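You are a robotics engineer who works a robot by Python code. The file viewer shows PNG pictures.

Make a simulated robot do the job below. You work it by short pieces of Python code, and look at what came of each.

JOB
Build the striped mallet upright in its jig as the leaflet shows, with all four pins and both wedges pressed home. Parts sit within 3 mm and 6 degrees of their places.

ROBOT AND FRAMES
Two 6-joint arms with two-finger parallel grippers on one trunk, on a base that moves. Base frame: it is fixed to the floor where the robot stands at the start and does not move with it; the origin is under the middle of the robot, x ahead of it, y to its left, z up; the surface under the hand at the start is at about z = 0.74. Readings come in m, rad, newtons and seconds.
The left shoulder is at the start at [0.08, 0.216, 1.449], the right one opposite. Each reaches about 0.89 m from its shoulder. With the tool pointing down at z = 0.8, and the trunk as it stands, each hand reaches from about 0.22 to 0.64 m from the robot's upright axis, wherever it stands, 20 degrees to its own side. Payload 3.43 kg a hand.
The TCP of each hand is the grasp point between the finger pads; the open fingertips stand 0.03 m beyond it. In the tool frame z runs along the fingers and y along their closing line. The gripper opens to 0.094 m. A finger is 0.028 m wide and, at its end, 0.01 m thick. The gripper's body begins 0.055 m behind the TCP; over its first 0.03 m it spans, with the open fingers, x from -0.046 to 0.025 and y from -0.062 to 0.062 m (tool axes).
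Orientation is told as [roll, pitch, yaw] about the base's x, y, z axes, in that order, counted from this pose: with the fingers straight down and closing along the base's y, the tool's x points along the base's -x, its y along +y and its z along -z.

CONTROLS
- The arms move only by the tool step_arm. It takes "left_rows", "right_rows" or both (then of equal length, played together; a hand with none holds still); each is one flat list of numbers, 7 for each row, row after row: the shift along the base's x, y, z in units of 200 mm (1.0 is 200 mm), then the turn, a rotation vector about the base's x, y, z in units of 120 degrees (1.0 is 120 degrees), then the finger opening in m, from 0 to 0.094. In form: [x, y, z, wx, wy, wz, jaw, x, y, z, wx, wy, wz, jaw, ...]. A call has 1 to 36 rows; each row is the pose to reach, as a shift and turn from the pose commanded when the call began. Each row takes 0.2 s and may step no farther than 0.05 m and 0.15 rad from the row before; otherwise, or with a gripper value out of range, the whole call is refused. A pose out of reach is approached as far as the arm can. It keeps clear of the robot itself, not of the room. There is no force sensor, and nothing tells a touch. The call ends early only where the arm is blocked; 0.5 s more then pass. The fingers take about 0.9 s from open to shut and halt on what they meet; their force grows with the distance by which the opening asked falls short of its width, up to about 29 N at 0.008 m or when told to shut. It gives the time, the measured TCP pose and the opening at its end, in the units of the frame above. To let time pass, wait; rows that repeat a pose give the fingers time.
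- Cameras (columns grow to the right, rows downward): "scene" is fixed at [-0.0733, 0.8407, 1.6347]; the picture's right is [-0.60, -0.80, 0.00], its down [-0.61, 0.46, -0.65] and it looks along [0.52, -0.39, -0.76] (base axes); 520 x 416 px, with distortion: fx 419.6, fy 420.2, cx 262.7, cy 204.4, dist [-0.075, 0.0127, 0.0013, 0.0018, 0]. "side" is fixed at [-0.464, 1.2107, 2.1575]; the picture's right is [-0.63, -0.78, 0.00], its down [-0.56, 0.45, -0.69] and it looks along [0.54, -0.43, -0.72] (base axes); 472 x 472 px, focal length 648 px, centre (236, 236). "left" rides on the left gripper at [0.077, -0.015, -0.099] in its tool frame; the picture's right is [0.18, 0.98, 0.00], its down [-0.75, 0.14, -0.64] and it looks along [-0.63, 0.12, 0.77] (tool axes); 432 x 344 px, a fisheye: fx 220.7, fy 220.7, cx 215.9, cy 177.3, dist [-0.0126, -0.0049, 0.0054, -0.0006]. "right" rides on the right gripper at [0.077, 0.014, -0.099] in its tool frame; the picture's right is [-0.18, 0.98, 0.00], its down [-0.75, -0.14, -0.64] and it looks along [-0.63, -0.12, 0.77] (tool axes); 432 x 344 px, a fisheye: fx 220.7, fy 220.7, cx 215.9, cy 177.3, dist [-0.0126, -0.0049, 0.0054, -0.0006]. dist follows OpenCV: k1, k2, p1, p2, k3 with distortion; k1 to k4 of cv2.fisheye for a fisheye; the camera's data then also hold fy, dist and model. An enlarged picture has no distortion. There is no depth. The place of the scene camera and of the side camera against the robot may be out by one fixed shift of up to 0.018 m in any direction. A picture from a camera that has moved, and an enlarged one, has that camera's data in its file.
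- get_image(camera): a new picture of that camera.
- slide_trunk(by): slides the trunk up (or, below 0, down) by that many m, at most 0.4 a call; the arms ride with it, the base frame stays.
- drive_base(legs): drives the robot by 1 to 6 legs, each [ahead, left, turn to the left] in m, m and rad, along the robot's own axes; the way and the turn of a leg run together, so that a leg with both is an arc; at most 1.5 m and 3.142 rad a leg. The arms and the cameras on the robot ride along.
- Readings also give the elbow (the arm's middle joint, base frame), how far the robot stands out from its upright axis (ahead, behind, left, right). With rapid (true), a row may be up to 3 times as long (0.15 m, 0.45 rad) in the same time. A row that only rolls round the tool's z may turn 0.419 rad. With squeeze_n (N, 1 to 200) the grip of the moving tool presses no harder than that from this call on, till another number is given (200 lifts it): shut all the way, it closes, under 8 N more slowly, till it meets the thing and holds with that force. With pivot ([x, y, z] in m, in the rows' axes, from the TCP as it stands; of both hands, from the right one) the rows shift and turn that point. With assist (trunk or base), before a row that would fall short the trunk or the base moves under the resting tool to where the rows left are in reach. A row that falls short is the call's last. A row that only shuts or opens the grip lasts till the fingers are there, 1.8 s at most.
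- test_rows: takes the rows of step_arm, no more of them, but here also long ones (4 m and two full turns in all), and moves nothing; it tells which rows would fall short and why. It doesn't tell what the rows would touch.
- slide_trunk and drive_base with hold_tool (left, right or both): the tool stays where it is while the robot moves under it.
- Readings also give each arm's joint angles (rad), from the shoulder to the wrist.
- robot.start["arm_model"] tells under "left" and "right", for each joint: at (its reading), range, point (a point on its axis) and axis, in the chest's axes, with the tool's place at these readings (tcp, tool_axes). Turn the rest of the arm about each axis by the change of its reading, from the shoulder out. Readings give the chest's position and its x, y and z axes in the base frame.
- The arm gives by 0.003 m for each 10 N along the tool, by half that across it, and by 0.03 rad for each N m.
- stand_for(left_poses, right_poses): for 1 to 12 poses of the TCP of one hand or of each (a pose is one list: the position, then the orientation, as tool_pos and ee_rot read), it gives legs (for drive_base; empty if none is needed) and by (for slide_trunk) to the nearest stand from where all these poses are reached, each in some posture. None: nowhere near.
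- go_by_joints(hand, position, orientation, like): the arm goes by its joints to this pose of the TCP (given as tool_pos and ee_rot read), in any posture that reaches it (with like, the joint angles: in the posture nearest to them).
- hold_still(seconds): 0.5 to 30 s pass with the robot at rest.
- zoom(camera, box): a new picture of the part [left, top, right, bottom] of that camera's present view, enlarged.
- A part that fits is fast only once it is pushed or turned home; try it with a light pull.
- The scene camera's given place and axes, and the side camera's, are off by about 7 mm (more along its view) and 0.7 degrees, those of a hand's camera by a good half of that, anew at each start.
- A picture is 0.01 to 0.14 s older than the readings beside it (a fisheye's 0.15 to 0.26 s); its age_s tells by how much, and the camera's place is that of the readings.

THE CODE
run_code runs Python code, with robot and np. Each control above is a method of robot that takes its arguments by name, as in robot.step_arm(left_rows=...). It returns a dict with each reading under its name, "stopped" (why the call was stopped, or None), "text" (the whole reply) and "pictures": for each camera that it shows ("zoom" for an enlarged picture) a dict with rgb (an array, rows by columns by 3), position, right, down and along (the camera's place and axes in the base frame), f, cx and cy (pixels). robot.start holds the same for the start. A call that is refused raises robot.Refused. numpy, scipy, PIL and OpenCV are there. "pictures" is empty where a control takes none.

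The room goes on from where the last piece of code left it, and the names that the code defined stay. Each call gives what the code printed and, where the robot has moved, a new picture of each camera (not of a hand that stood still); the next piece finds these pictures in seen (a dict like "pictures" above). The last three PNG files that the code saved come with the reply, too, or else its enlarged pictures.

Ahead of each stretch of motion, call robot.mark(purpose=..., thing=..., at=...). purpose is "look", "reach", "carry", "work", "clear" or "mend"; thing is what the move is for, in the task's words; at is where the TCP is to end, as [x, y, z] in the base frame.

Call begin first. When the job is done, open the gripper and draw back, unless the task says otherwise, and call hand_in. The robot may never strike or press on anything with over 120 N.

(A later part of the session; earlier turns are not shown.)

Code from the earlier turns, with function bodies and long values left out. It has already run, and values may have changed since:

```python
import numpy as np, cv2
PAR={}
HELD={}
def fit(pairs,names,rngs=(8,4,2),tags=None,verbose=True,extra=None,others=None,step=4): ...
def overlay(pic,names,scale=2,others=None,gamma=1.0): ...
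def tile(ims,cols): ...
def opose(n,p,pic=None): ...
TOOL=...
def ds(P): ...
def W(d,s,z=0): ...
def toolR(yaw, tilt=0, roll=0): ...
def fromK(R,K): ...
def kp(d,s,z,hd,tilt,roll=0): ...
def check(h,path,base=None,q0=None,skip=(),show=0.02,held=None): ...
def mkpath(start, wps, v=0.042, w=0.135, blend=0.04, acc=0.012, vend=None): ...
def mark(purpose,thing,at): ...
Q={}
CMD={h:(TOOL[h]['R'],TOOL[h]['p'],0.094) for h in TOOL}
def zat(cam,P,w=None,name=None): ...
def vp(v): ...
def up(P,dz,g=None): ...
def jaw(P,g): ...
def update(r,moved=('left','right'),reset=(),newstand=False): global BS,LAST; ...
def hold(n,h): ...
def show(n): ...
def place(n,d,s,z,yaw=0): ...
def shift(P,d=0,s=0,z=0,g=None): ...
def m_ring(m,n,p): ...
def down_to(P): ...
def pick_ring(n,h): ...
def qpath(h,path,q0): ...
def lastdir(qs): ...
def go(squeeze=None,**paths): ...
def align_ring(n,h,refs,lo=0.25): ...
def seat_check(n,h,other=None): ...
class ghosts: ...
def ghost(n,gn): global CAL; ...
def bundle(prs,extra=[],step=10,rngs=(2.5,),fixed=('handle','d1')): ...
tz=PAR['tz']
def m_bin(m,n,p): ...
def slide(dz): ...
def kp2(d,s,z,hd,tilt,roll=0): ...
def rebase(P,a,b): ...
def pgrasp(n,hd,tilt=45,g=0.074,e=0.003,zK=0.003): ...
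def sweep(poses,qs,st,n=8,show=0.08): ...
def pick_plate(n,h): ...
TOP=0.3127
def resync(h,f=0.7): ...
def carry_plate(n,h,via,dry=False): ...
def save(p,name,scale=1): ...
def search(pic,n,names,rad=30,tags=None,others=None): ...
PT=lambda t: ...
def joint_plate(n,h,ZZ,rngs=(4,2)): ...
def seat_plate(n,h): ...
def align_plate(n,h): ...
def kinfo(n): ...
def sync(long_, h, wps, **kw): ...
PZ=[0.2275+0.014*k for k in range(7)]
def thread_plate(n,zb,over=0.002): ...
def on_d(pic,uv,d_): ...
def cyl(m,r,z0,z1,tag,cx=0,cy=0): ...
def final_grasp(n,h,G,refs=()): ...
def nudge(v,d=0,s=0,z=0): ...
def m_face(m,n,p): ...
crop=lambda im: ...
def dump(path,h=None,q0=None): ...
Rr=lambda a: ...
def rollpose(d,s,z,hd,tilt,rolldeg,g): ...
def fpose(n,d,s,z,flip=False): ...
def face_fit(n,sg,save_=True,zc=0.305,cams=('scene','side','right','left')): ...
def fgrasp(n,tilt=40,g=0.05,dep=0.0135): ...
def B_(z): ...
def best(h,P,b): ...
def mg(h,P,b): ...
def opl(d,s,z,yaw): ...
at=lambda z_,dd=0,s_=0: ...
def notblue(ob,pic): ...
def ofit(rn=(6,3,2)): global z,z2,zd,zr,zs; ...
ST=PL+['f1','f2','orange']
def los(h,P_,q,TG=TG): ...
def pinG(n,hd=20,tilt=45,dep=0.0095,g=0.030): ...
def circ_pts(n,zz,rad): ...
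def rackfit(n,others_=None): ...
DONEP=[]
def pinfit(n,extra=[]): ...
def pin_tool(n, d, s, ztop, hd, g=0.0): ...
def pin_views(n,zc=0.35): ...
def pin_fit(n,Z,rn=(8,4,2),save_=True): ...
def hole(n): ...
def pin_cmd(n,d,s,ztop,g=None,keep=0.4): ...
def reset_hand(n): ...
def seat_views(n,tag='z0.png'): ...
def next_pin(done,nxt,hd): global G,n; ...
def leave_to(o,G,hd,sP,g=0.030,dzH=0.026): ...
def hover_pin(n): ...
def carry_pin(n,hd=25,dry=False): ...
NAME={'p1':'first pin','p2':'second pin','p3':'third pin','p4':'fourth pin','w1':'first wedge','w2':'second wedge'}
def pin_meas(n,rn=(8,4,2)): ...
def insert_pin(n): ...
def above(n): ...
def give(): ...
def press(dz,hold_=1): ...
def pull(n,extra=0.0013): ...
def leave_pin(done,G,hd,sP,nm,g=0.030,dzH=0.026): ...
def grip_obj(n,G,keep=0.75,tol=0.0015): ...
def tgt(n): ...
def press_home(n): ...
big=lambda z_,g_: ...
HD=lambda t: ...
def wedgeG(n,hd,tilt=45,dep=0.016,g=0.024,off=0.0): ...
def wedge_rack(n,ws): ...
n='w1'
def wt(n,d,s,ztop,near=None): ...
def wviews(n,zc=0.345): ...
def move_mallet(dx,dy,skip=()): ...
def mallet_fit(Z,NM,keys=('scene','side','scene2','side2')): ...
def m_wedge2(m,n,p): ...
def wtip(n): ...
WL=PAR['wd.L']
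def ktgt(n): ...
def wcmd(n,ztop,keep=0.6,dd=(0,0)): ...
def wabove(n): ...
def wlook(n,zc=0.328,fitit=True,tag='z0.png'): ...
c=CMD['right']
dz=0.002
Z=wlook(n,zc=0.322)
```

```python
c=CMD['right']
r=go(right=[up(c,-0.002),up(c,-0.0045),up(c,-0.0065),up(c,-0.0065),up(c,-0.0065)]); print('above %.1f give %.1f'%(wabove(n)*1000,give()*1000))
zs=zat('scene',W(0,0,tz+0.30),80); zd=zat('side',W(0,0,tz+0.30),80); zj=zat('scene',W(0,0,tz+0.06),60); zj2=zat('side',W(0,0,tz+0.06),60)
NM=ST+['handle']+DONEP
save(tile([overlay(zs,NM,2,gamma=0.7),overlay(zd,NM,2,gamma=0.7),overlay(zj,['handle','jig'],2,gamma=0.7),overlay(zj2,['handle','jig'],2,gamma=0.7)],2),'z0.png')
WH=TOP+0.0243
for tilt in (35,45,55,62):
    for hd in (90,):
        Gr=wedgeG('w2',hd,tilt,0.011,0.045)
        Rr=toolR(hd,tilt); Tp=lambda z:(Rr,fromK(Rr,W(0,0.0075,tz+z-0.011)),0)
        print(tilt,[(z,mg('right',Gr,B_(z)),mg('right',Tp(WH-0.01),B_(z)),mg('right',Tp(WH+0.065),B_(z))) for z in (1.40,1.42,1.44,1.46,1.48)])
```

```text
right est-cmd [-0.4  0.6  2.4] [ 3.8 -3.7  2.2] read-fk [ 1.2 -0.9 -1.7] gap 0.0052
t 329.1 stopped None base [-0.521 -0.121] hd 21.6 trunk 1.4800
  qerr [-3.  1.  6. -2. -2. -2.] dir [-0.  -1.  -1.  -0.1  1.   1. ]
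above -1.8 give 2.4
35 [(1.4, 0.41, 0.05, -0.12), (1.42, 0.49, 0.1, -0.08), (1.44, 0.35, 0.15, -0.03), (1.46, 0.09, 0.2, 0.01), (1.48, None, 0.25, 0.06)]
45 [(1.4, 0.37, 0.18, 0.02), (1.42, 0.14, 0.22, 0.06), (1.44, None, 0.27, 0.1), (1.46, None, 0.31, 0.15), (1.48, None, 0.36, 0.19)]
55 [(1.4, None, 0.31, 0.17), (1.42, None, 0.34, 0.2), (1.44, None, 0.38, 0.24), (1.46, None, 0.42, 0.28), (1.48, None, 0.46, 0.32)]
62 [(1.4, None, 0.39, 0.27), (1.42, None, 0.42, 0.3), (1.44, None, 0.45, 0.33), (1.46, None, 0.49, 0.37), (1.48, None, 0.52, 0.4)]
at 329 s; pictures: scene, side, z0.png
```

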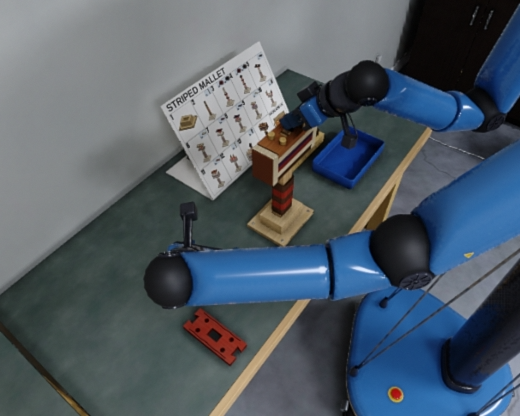

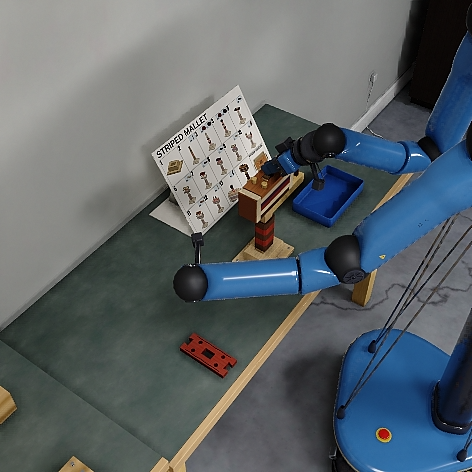

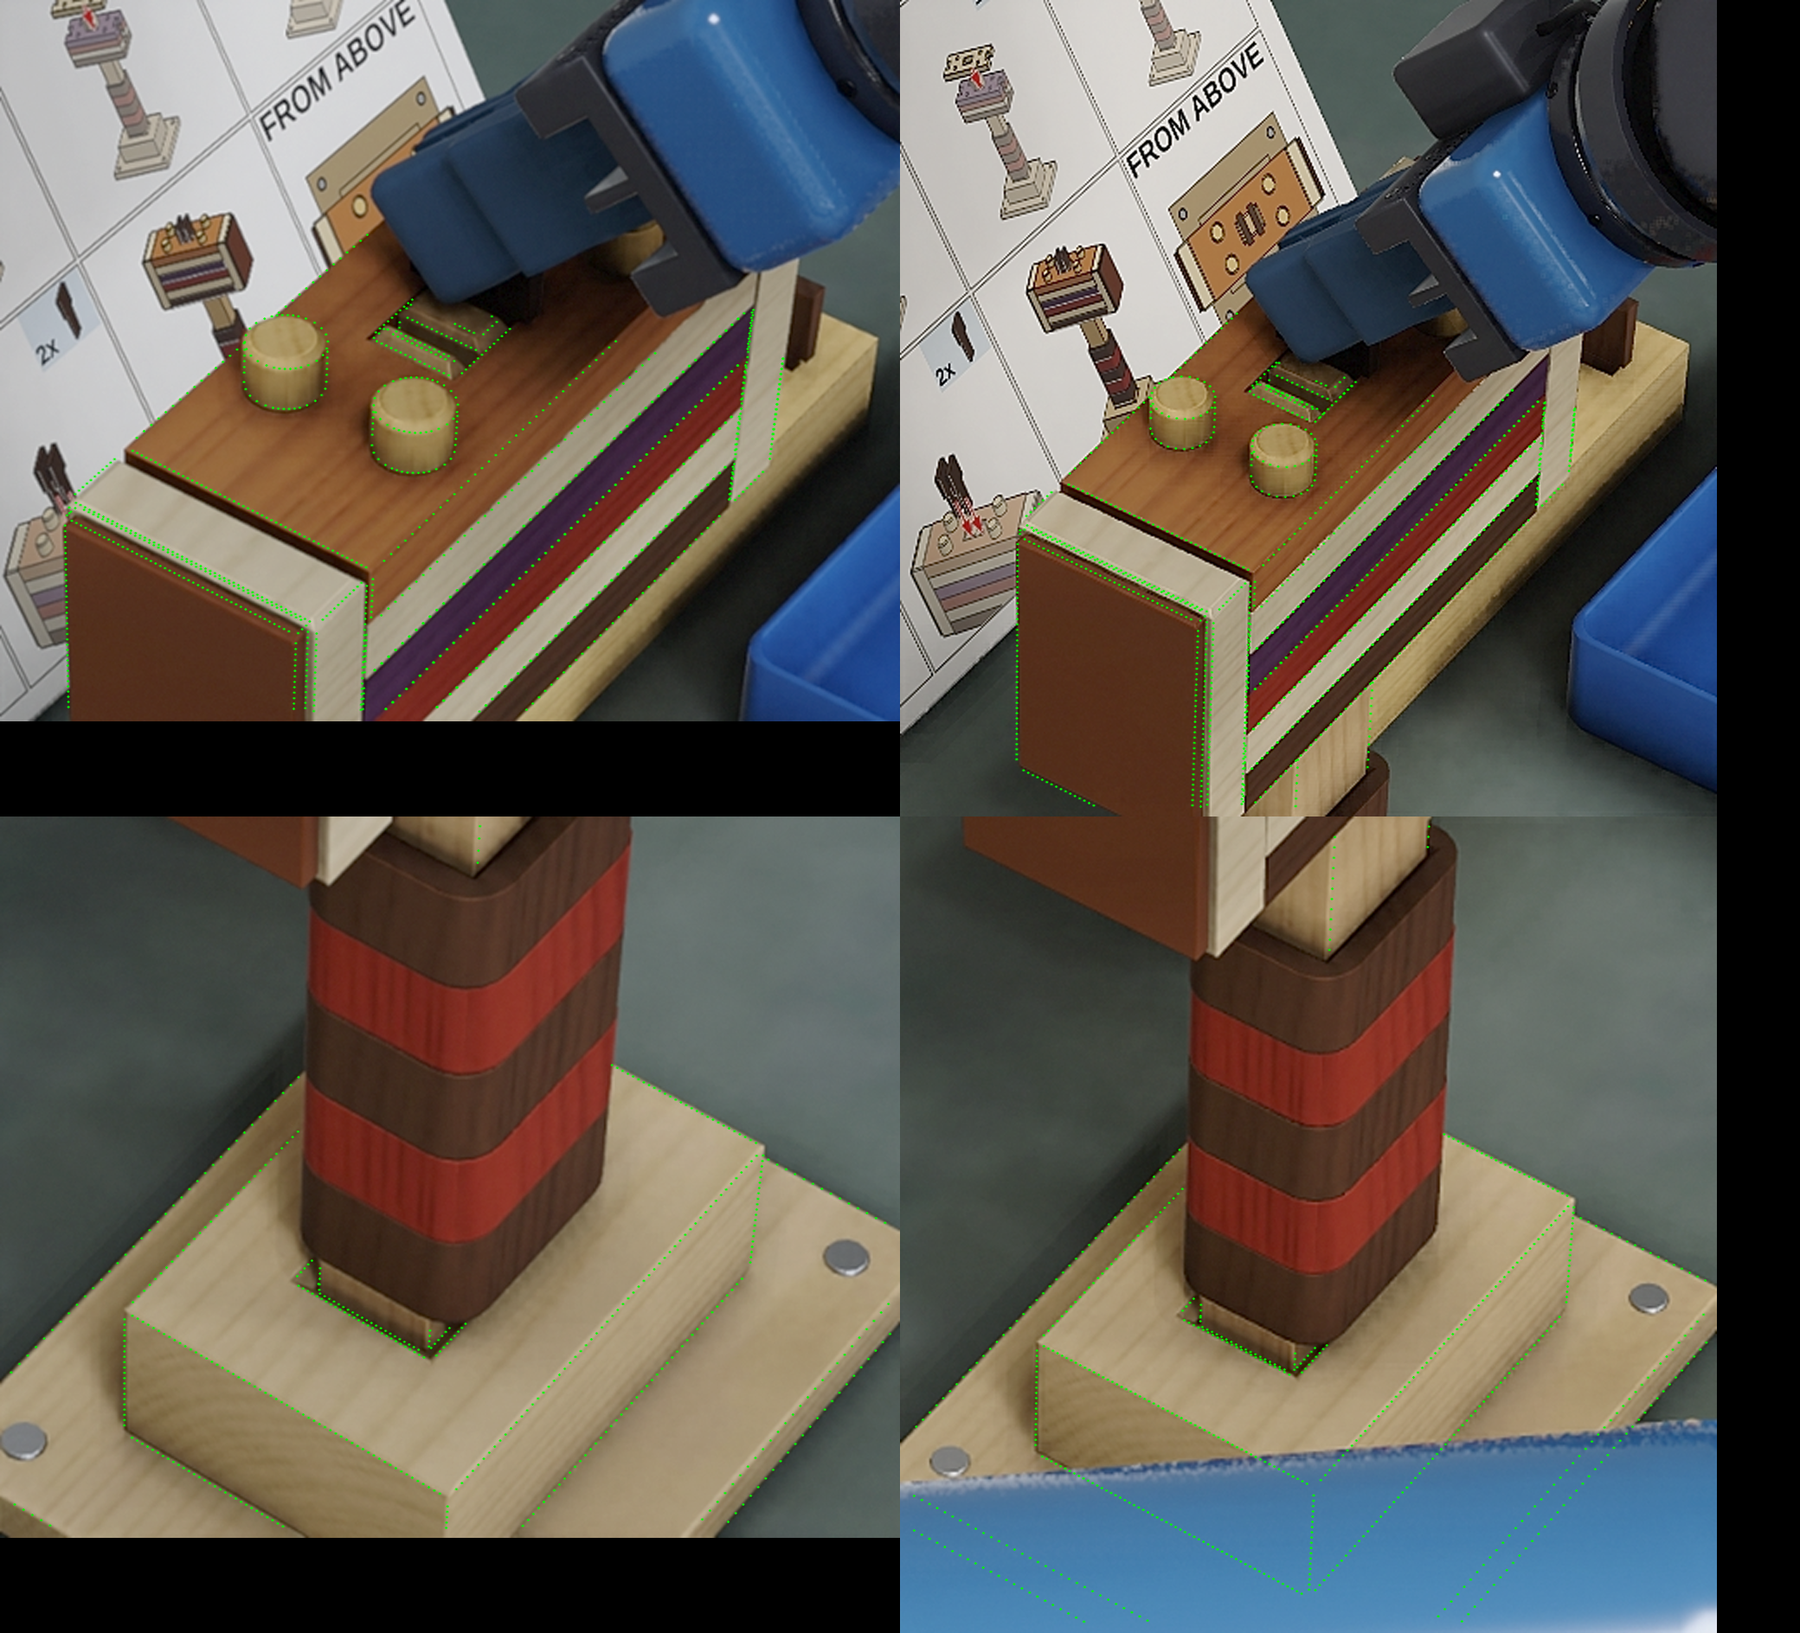

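```python
HELD.clear(); 
k_=ktgt('w1'); place('w1',k_[0],k_[1],WH); DONEW=['w1']; WED=['w2']
n='w2'; c=CMD['right']
G=wedgeG(n,90,45,0.012,0.046,off=0.0025)
o=up(c,0.0008,0.022); o2=up(o,0.024)
HV=up(G,0.08+0.028)
wa=shift(o,d=-0.001,s=-0.012,z=0.040)
wb=jaw(kp(0.03,-0.135,tz+0.365,35,45),0.036); wc=jaw(kp(0.085,-0.285,tz+0.26,78,45),0.046)
p=[up(o,0.008),o2]+mkpath(o2,[wa,wb,wc,HV],blend=0.04,acc=0.018,vend=(0.012,0.008))
check('right',p,show=0.035); dump(p,'right')
q_=qpath('right',p,Q['right'])[-1]
check('right',[up(HV,-0.08),up(G,0.012),G],base=B_(1.40),q0=q_,show=0.035)
check('left',[up(CMD['left'],-0.08)],base=B_(1.40),show=0.1)
```

```text
right rows 18 unreach [] margin 0.20  dq 0.24 | p1:tip 6@0, p4:tip 7@0, w1:tip 7@0, handle2:tip 11@0, orange:tip 12@0, p2:tip 16@0, p3:tip 16@0, cream2:tip 26@0, f2:tip 32@0
0 [-0.011 -0.007  1.096] hd -0 tilt 45 xz -0.70 0.022 [-0.55  0.07  0.    2.01 -0.6  -1.55  0.77] 0.46
1 [-0.011 -0.007  1.112] hd -0 tilt 45 xz -0.70 0.022 [-0.55  0.08  0.    2.04 -0.6  -1.59  0.74] 0.41
2 [-0.011 -0.017  1.123] hd -0 tilt 45 xz -0.70 0.022 [-0.54  0.08  0.    2.09 -0.59 -1.62  0.71] 0.39
3 [-0.006 -0.041  1.13 ] hd 6 tilt 45 xz -0.70 0.036 [-0.45  0.02  0.    2.18 -0.48 -1.56  0.56] 0.38
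4 [ 0.001 -0.067  1.132] hd 13 tilt 45 xz -0.70 0.036 [-0.32 -0.04  0.    2.26 -0.32 -1.49  0.36] 0.31
5 [ 0.008 -0.093  1.134] hd 21 tilt 45 xz -0.70 0.036 [-0.17 -0.08  0.    2.3  -0.13 -1.45  0.14] 0.26
6 [ 0.015 -0.119  1.136] hd 29 tilt 45 xz -0.71 0.036 [-0.01 -0.1   0.    2.33  0.08 -1.45 -0.09] 0.24
7 [ 0.023 -0.145  1.133] hd 36 tilt 45 xz -0.71 0.046 [ 0.16 -0.09  0.    2.31  0.29 -1.48 -0.32] 0.26
8 [ 0.033 -0.172  1.116] hd 44 tilt 45 xz -0.71 0.046 [ 0.31 -0.07  0.    2.23  0.47 -1.51 -0.56] 0.34
9 [ 0.044 -0.199  1.098] hd 51 tilt 45 xz -0.71 0.046 [ 0.44 -0.03  0.    2.12  0.61 -1.57 -0.78] 0.44
10 [ 0.055 -0.226  1.08 ] hd 59 tilt 45 xz -0.71 0.046 [ 0.54  0.04  0.    1.99  0.72 -1.64 -0.99] 0.37
11 [ 0.065 -0.253  1.062] hd 66 tilt 45 xz -0.71 0.046 [ 0.62  0.11  0.    1.84  0.78 -1.72 -1.18] 0.29
12 [ 0.076 -0.28   1.043] hd 73 tilt 45 xz -0.71 0.046 [ 0.68  0.2   0.    1.67  0.81 -1.79 -1.37] 0.22
13 [ 0.086 -0.303  1.015] hd 80 tilt 45 xz -0.71 0.046 [ 0.72  0.28  0.    1.46  0.8  -1.81 -1.57] 0.2
14 [ 0.092 -0.319  0.978] hd 84 tilt 45 xz -0.71 0.046 [ 0.74  0.35  0.    1.24  0.77 -1.78 -1.75] 0.23
15 [ 0.097 -0.331  0.947] hd 88 tilt 45 xz -0.71 0.046 [ 0.76  0.43  0.    1.02  0.74 -1.73 -1.9 ] 0.28
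16 [ 0.099 -0.336  0.936] hd 89 tilt 45 xz -0.71 0.046 [ 0.76  0.46  0.    0.93  0.73 -1.7  -1.96] 0.31
17 [ 0.1   -0.339  0.929] hd 90 tilt 45 xz -0.71 0.046 [ 0.76  0.49  0.    0.87  0.72 -1.68 -2.  ] 0.32
right rows 3 unreach [] margin 0.32  dq 0.10 | w2:tip 9@2, rack:tip 17@2, bin:tip 32@2
left rows 1 unreach [] margin 0.28  dq 0.01 | 
at 329 s; pictures: none, as the robot has not moved
```

```python
o=jaw(o,0.018); p[0]=jaw(p[0],0.018); p[1]=jaw(p[1],0.018)
mark('clear','first wedge',o2[1])
r=go(right=[o])
mark('reach','second wedge',G[1])
r=go(right=p)
r=slide(-0.08); resync('right'); resync('left'); print(r['stopped'], BS)
za,zb=wedge_rack('w2',['w2'])
zs=zat('scene',W(0,0,tz+0.32),44); zd=zat('side',W(0,0,tz+0.32),44); NM=ST+['handle']+DONEP+DONEW
save(tile([overlay(za,['w2','rack'],2,gamma=0.7),overlay(zb,['w2','rack'],2,gamma=0.7),overlay(zs,NM,2,gamma=0.6),overlay(zd,NM,2,gamma=0.6)],2),'z0.png')
```

```text
right est-cmd [-1.6  1.1  1.3] [-2.1  1.4  2.6] read-fk [ 1.  -0.7 -1. ] gap 0.0182
t 329.9 stopped None base [-0.521 -0.121] hd 21.6 trunk 1.4800
  qerr [-5.  3.  2. -0. -8. -3.] dir [-0.   0.2  0.4  0.  -0.5 -0.4]
right est-cmd [-2.3  1.9  3. ] [ 1.2 -3.   7.8] read-fk [ 1.2 -0.3 -1.3] gap 0.0465
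t 334.0 stopped None base [-0.521 -0.121] hd 21.6 trunk 1.4800
  qerr [ -4. -14.  35.   2. -16.   8.] dir [ 1.  1. -1. -1.  1. -1.]
left est-cmd [1.2 0.4 0. ] [0.5 2.3 0.8] read-fk [-0.6 -1.2 -1.9] gap 0.0776
right est-cmd [-3.3  1.2  3.5] [-0.6 -1.5  5.9] read-fk [-0.2  1.5 -0.9] gap 0.0465
t 335.5 stopped None base [-0.521 -0.121] hd 21.6 trunk 1.4000
None [0.0021 0.0833 0.6557 1.4   ]
right149.t0=0.26(0.04) right149.t1=-0.07(0.08) right149.t2=0.19(0.03) right149.r0=-0.19(0.65) right149.r1=0.14(0.50) right149.r2=0.80(0.34)
right/rack 225/225 med 0.26; right/w2 129/129 med 0.41; right/w2 321/325 med 0.37
K rel wedge top: fwd 4.4 side 2.6 z 19.6
at 335 s; pictures: scene, right, left, side, z0.png
```

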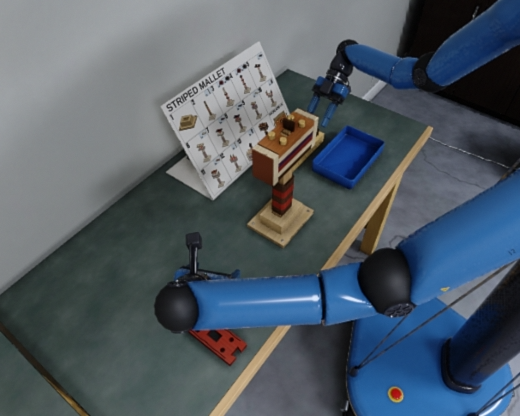

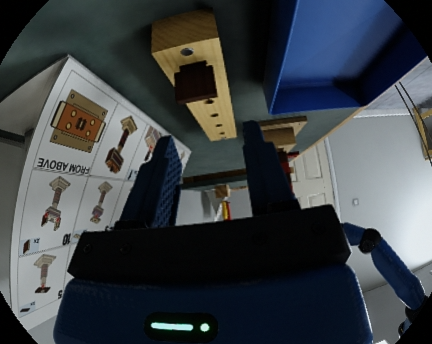

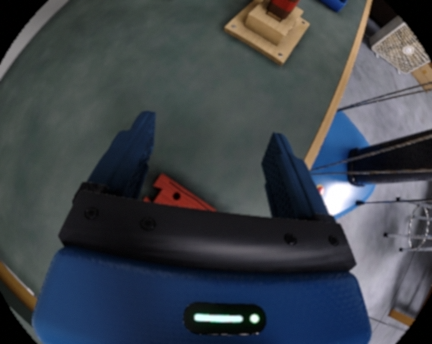

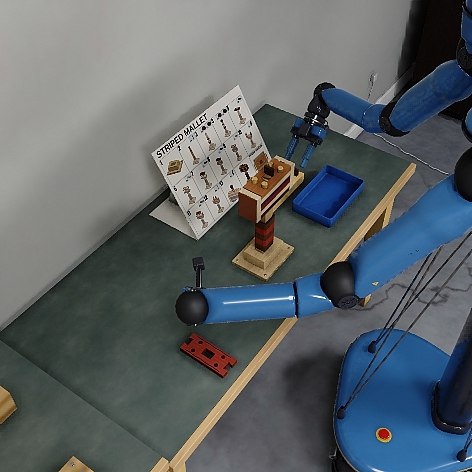

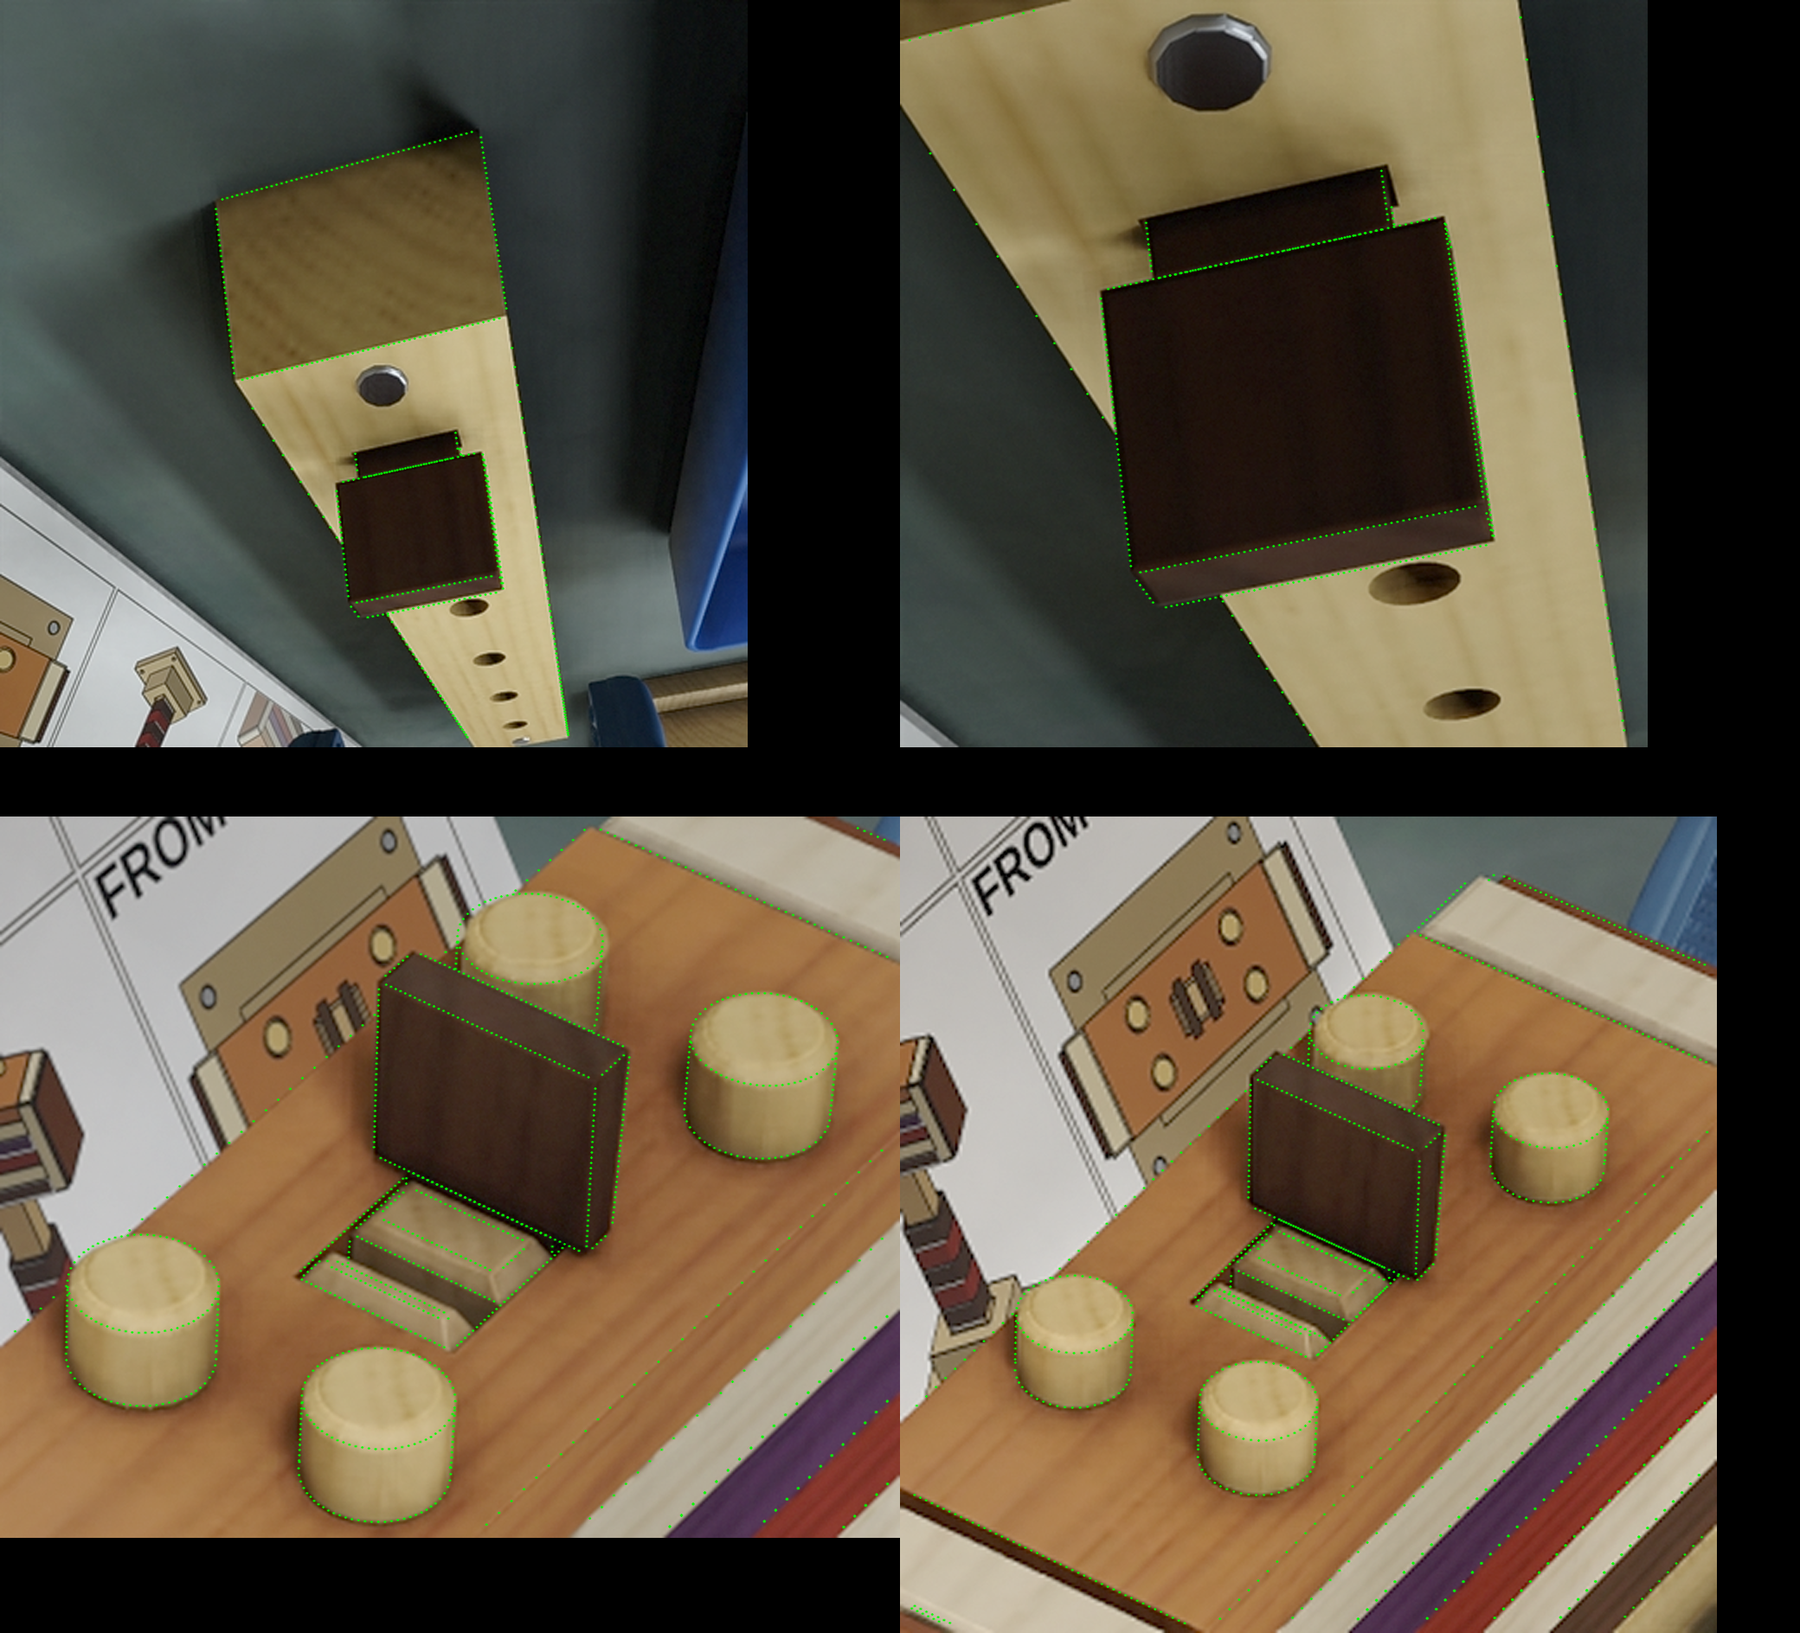

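```python
lag=np.array([-0.0023,0.0016,0.0030])
G2=(G[0],G[1]-0.75*lag,G[2]); pg=mkpath(CMD['right'],[G2],vend=(0.008,0.005))
r=go(right=pg+[pg[-1]])
za,zb=wedge_rack('w2',['w2'])
save(tile([overlay(za,['w2','rack'],2,gamma=0.7),overlay(zb,['w2','rack'],2,gamma=0.7)],2),'z0.png')
```

```text
right est-cmd [-1.   1.2  0.5] [ 0.9 -1.5  8.3] read-fk [1.2 0.  0.2] gap 0.0465
t 336.6 stopped None base [-0.521 -0.121] hd 21.6 trunk 1.4000
  qerr [-3. -4.  9. -1. -6. -2.] dir [ 0.9  1.  -1.  -1.   1.  -1. ]
right150.t0=-1.12(0.02) right150.t1=-0.50(0.04) right150.t2=0.87(0.01) right150.r0=1.72(0.37) right150.r1=1.41(0.37) right150.r2=-1.57(0.29)
right/rack 259/259 med 0.19; right/w2 171/171 med 0.26; right/w2 392/393 med 0.42
K rel wedge top: fwd 2.2 side 0.6 z -12.9
at 337 s; pictures: scene, right, side, z0.png
```

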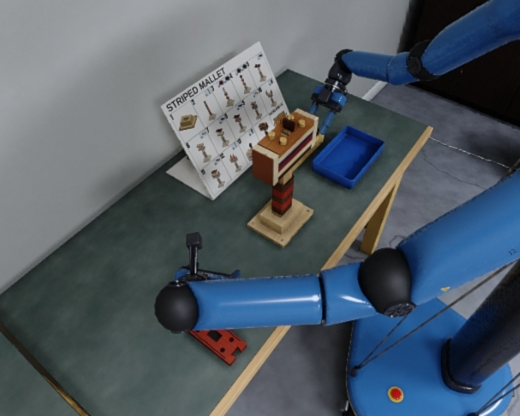

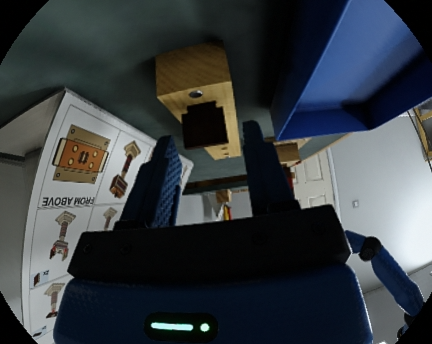

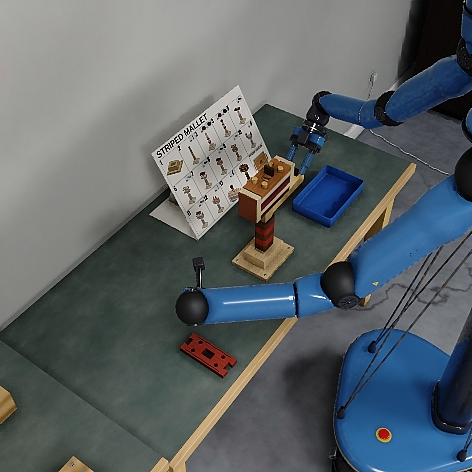

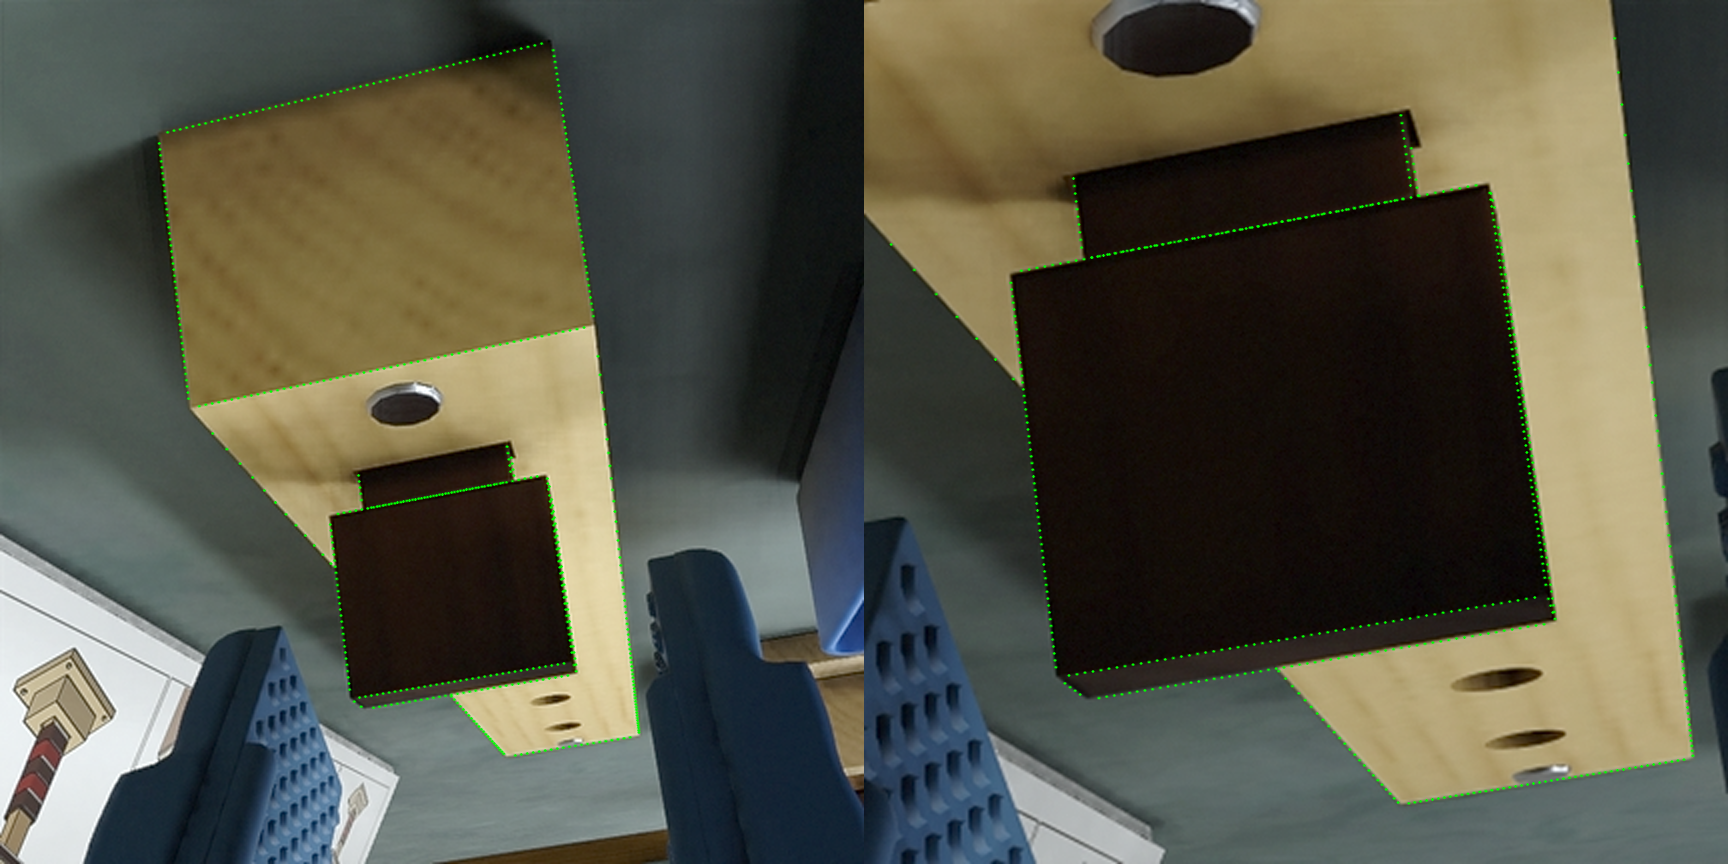

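```python
r=go(right=[jaw(CMD['right'],0.0)])
for i in range(3): PAR[TOOL['right']['view']+'.t%d'%i]=PAR['right150.t%d'%i]
vr=TOOL['right']['view']; P_=opose(n,PAR)[1]
za=zat('right',P_+[0,0,-0.025],140); zb=zat('right',P_+[0,0,-0.012],72)
fit([(za,'rack')],vp(vr),rngs=(6,4,2),others=['w2','rack'])
fit([(za,n),(zb,n)],[n+'.x',n+'.y',n+'.z',n+'.yaw'],rngs=(6,4,2),others=['w2','rack']); show(n)
save(tile([overlay(za,['w2','rack'],2,gamma=0.7),overlay(zb,['w2','rack'],2,gamma=0.7)],2),'z0.png')
hold(n,'right'); wtip(n)
c=CMD['right']; L_=[up(c,0.004),up(c,0.016),up(c,0.032)]
c3=up(L_[-1],0.10); ZW=TOP+WL+0.008
HOV=wt(n,*ktgt(n),ZW)
via=[wt(n,0.07,-0.21,0.33),wt(n,0.03,-0.125,0.405),wt(n,0.001,-0.006,0.408),up(HOV,0.010)]
p=mkpath(c3,via+[HOV],blend=0.03,acc=0.02,vend=(0.004,0.005)); check('right',p,base=B_(1.50),show=0.03)
check('right',L_,show=0.03)
```

```text
right est-cmd [-1.7  0.6  0.4] [-0.5 -0.3  0.7] read-fk [1.4 0.6 0.6] gap 0.0269
t 338.1 stopped None base [-0.521 -0.121] hd 21.6 trunk 1.4000
  qerr [ -1. -12.  23.  -1.  -8.   7.] dir [ 0. -0.  0.  0. -0.  0.]
right151.t0=-0.28(0.05) right151.t1=-0.43(0.07) right151.t2=0.42(0.05) right151.r0=1.25(0.53) right151.r1=-0.26(0.75) right151.r2=-0.03(0.51)
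right/rack 213/213 med 0.21
w2.x=656.35(0.01) w2.y=53.97(0.05) w2.z=61.11(0.02) w2.yaw=1863.72(2.15)
right/w2 126/126 med 0.34; right/w2 290/292 med 0.26
w2 d,s,z(mm over table) [  99.45 -329.71   61.11] rot about u,-v,z (deg) [0.   0.   0.78]
tip - kerf (d,s) mm [  99.79 -336.53] tip above tenon -306.9  top - kerf [  99.79 -336.53] top above orange -250.4
K in wedge frame [  1.4  -0.2 -13.6]
right rows 13 unreach [] margin 0.05 (7, array([ 0.35,  0.22,  0.  ,  1.96,  0.87, -1.96, -1.09])) dq 0.31 | w1:held 8@11, handle2:held 8@12, orange:held 9@12, p2:held 18@12, p3:held 18@12, cream2:held 23@12, w1:tip 29@12, p1:held 30@9, p4:held 30@9
right rows 3 unreach [] margin 0.32  dq 0.10 | rack:held -15@0, table:held 9@0, rack:tip 19@0
at 338 s; pictures: scene, right, side, z0.png
```

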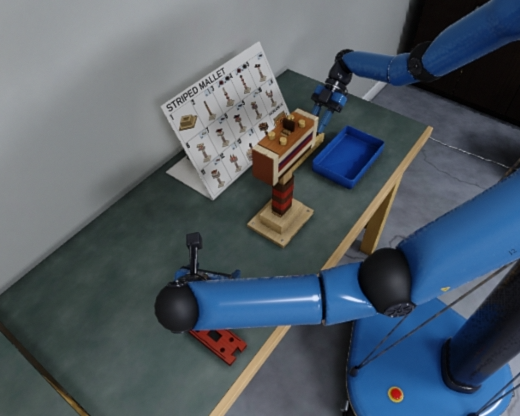

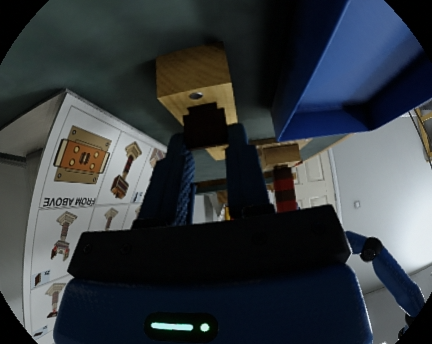

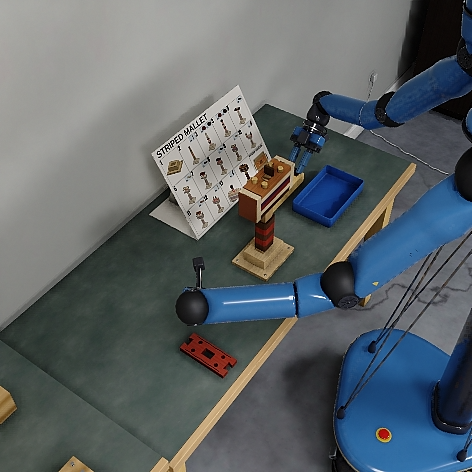

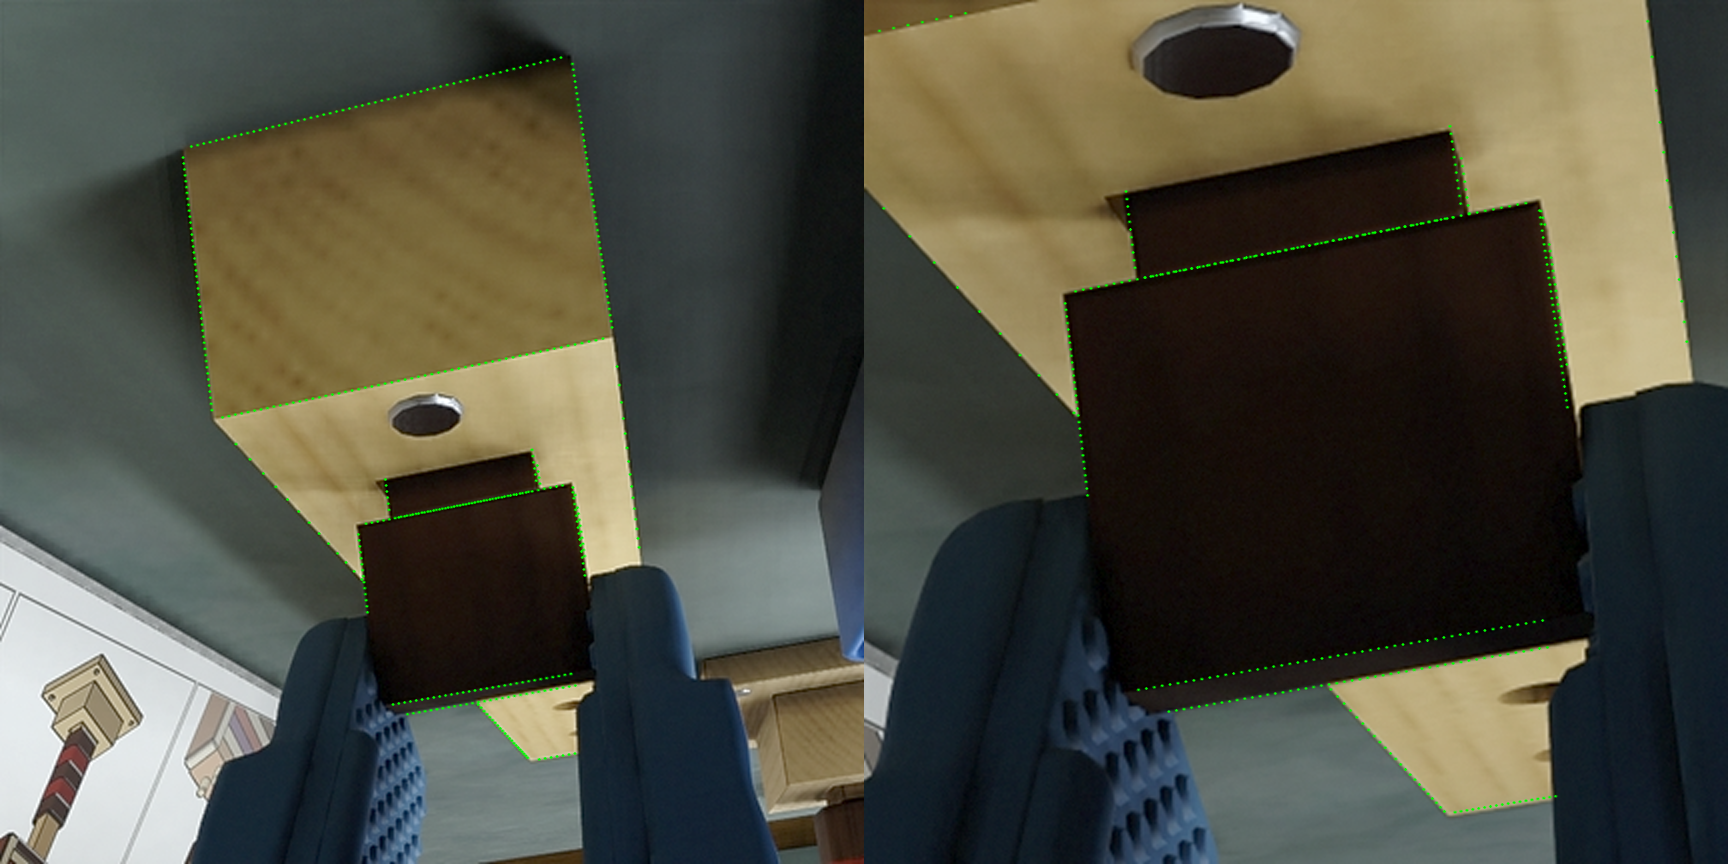

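```python
for z in (0.25,0.33,0.40):
    for d in (-0.04,0.0,0.04,0.08):
        print(z,d,[mg('right',wt(n,d,s,z),B_(1.505)) for s in (-0.30,-0.24,-0.18,-0.12,-0.06,0.0)])
```

```text
0.25 -0.04 [0.02, 0.12, 0.24, 0.37, 0.5, 0.61]
0.25 0.0 [0.06, 0.15, 0.26, 0.38, 0.49, 0.6]
0.25 0.04 [0.11, 0.19, 0.29, 0.39, 0.49, 0.6]
0.25 0.08 [0.17, 0.24, 0.32, 0.41, 0.51, 0.61]
0.33 -0.04 [-0.15, -0.05, 0.07, 0.2, 0.32, 0.42]
0.33 0.0 [-0.11, -0.01, 0.09, 0.2, 0.31, 0.41]
0.33 0.04 [-0.06, 0.02, 0.12, 0.22, 0.32, 0.42]
0.33 0.08 [-0.0, 0.07, 0.15, 0.24, 0.34, 0.43]
0.4 -0.04 [-0.28, -0.18, -0.07, 0.04, 0.15, 0.25]
0.4 0.0 [-0.23, -0.15, -0.05, 0.06, 0.16, 0.25]
0.4 0.04 [-0.19, -0.11, -0.02, 0.08, 0.17, 0.27]
0.4 0.08 [-0.13, -0.06, 0.02, 0.1, 0.19, 0.29]
at 338 s; pictures: none, as the robot has not moved
```

```python
c3=up(L_[-1],0.105)
via=[wt(n,0.085,-0.20,0.27),wt(n,0.068,-0.095,0.365),wt(n,0.03,-0.03,0.408),wt(n,0.003,0.005,0.406),up(HOV,0.010)]
p=mkpath(c3,via+[HOV],blend=0.03,acc=0.02,vend=(0.004,0.005)); q_=qpath('right',L_,Q['right'])[-1]
check('right',p,base=B_(1.505),q0=q_,show=0.04)
for P_ in p: print(np.round(ds(P_[1])-[0,0,tz],3), mg('right',P_,B_(1.505)))
check('right',[wt(n,*ktgt(n),z_) for z_ in (0.37,0.35,WH,WH-0.003)],base=B_(1.505),show=0.03)
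```

```text
right rows 13 unreach [] margin 0.20  dq 0.16 | w1:held 8@11, handle2:held 8@12, orange:held 9@12, p2:held 18@12, p3:held 18@12, p1:held 20@8, f2:held 22@8, cream2:held 23@12, w1:tip 29@12, p4:held 34@12, purple:held 37@12
[ 0.1   -0.327  0.222] 0.3
[ 0.096 -0.296  0.24 ] 0.27
[ 0.091 -0.261  0.259] 0.25
[ 0.087 -0.225  0.279] 0.25
[ 0.082 -0.193  0.303] 0.24
[ 0.077 -0.163  0.33 ] 0.23
[ 0.073 -0.133  0.357] 0.21
[ 0.066 -0.103  0.384] 0.2
[ 0.049 -0.072  0.404] 0.2
[ 0.03  -0.041  0.423] 0.2
[ 0.006 -0.01   0.422] 0.25
[-0.    -0.003  0.399] 0.31
[-0.    -0.003  0.394] 0.32
right rows 4 unreach [] margin 0.33  dq 1.25 | handle2:held -10@1, cream2:held -6@2, orange:held -6@2, purple:held -5@3, w1:tip -1@3, handle2:tip 8@3, w1:held 8@1, orange:tip 9@3, red:held 9@3, p3:tip 13@3, p2:tip 13@3, p2:held 18@0, p3:held 18@0, cream2:tip 23@3, cream1:held 23@3, p1:fing 25@3, p4:tip 26@3
at 338 s; pictures: none, as the robot has not moved
```

```python
mark('carry',NAME[n],wt(n,*ktgt(n),WH)[1])
r=go(right=L_)
r=slide(0.105); resync('right'); resync('left'); print(r['stopped'],BS, TOOL['right']['gap'])
p=mkpath(CMD['right'],via+[HOV],blend=0.03,acc=0.02,vend=(0.004,0.005)); check('right',p,show=0.02)
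if TOOL['right']['gap']>0.02:
    r=go(right=p+[p[-1]]*2); show(n)
    Z=wviews(n); Z['sc3']=zat('scene',W(0,0.0075,tz+0.338),48); Z['sd3']=zat('side',W(0,0.0075,tz+0.338),48); NM=ST+['handle']+DONEP+DONEW+[n]
    save(tile([overlay(Z[k_],NM,2,gamma=0.6) for k_ in ('sc3','sd3','hand','hand2')],2),'z0.png')
```

```text
right est-cmd [-0.8 -0.1 -0.2] [-2.3 -1.9  0.5] read-fk [ 1.1 -0.8 -0.9] gap 0.0269
t 339.1 stopped None base [-0.521 -0.121] hd 21.6 trunk 1.4000
  qerr [-1. -7. 13. -2. -3.  3.] dir [-0. -1.  1.  1. -1.  1.]
left est-cmd [ 0.1  0.4 -1.5] [-0.6  2.7 -0.4] read-fk [-0.2  1.  -1.7] gap 0.0776
right est-cmd [-0.7  0.4 -0.6] [-0.6 -1.2  0.3] read-fk [ 0.  -0.  -1.7] gap 0.0269
t 340.9 stopped None base [-0.521 -0.121] hd 21.6 trunk 1.5050
None [0.0022 0.0833 0.6557 1.505 ] 0.0269
right rows 13 unreach [] margin 0.20  dq 0.16 | w1:held 8@11, handle2:held 8@12, orange:held 9@12, p2:held 18@12, p3:held 18@12
right est-cmd [ 0.8 -0.1 -1.1] [-1.   4.3  4.7] read-fk [ 0.6 -0.3 -1. ] gap 0.0269
t 344.0 stopped None base [-0.521 -0.121] hd 21.6 trunk 1.5050
  qerr [ 2.  3. -7.  4. -3. -4.] dir [-1. -1. -1. -1.  1. -1.]
w2 d,s,z(mm over table) [  0.23   6.49 374.93] rot about u,-v,z (deg) [ 0.26 -0.01  0.27]
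at 344 s; pictures: scene, right, left, side, z0.png
```

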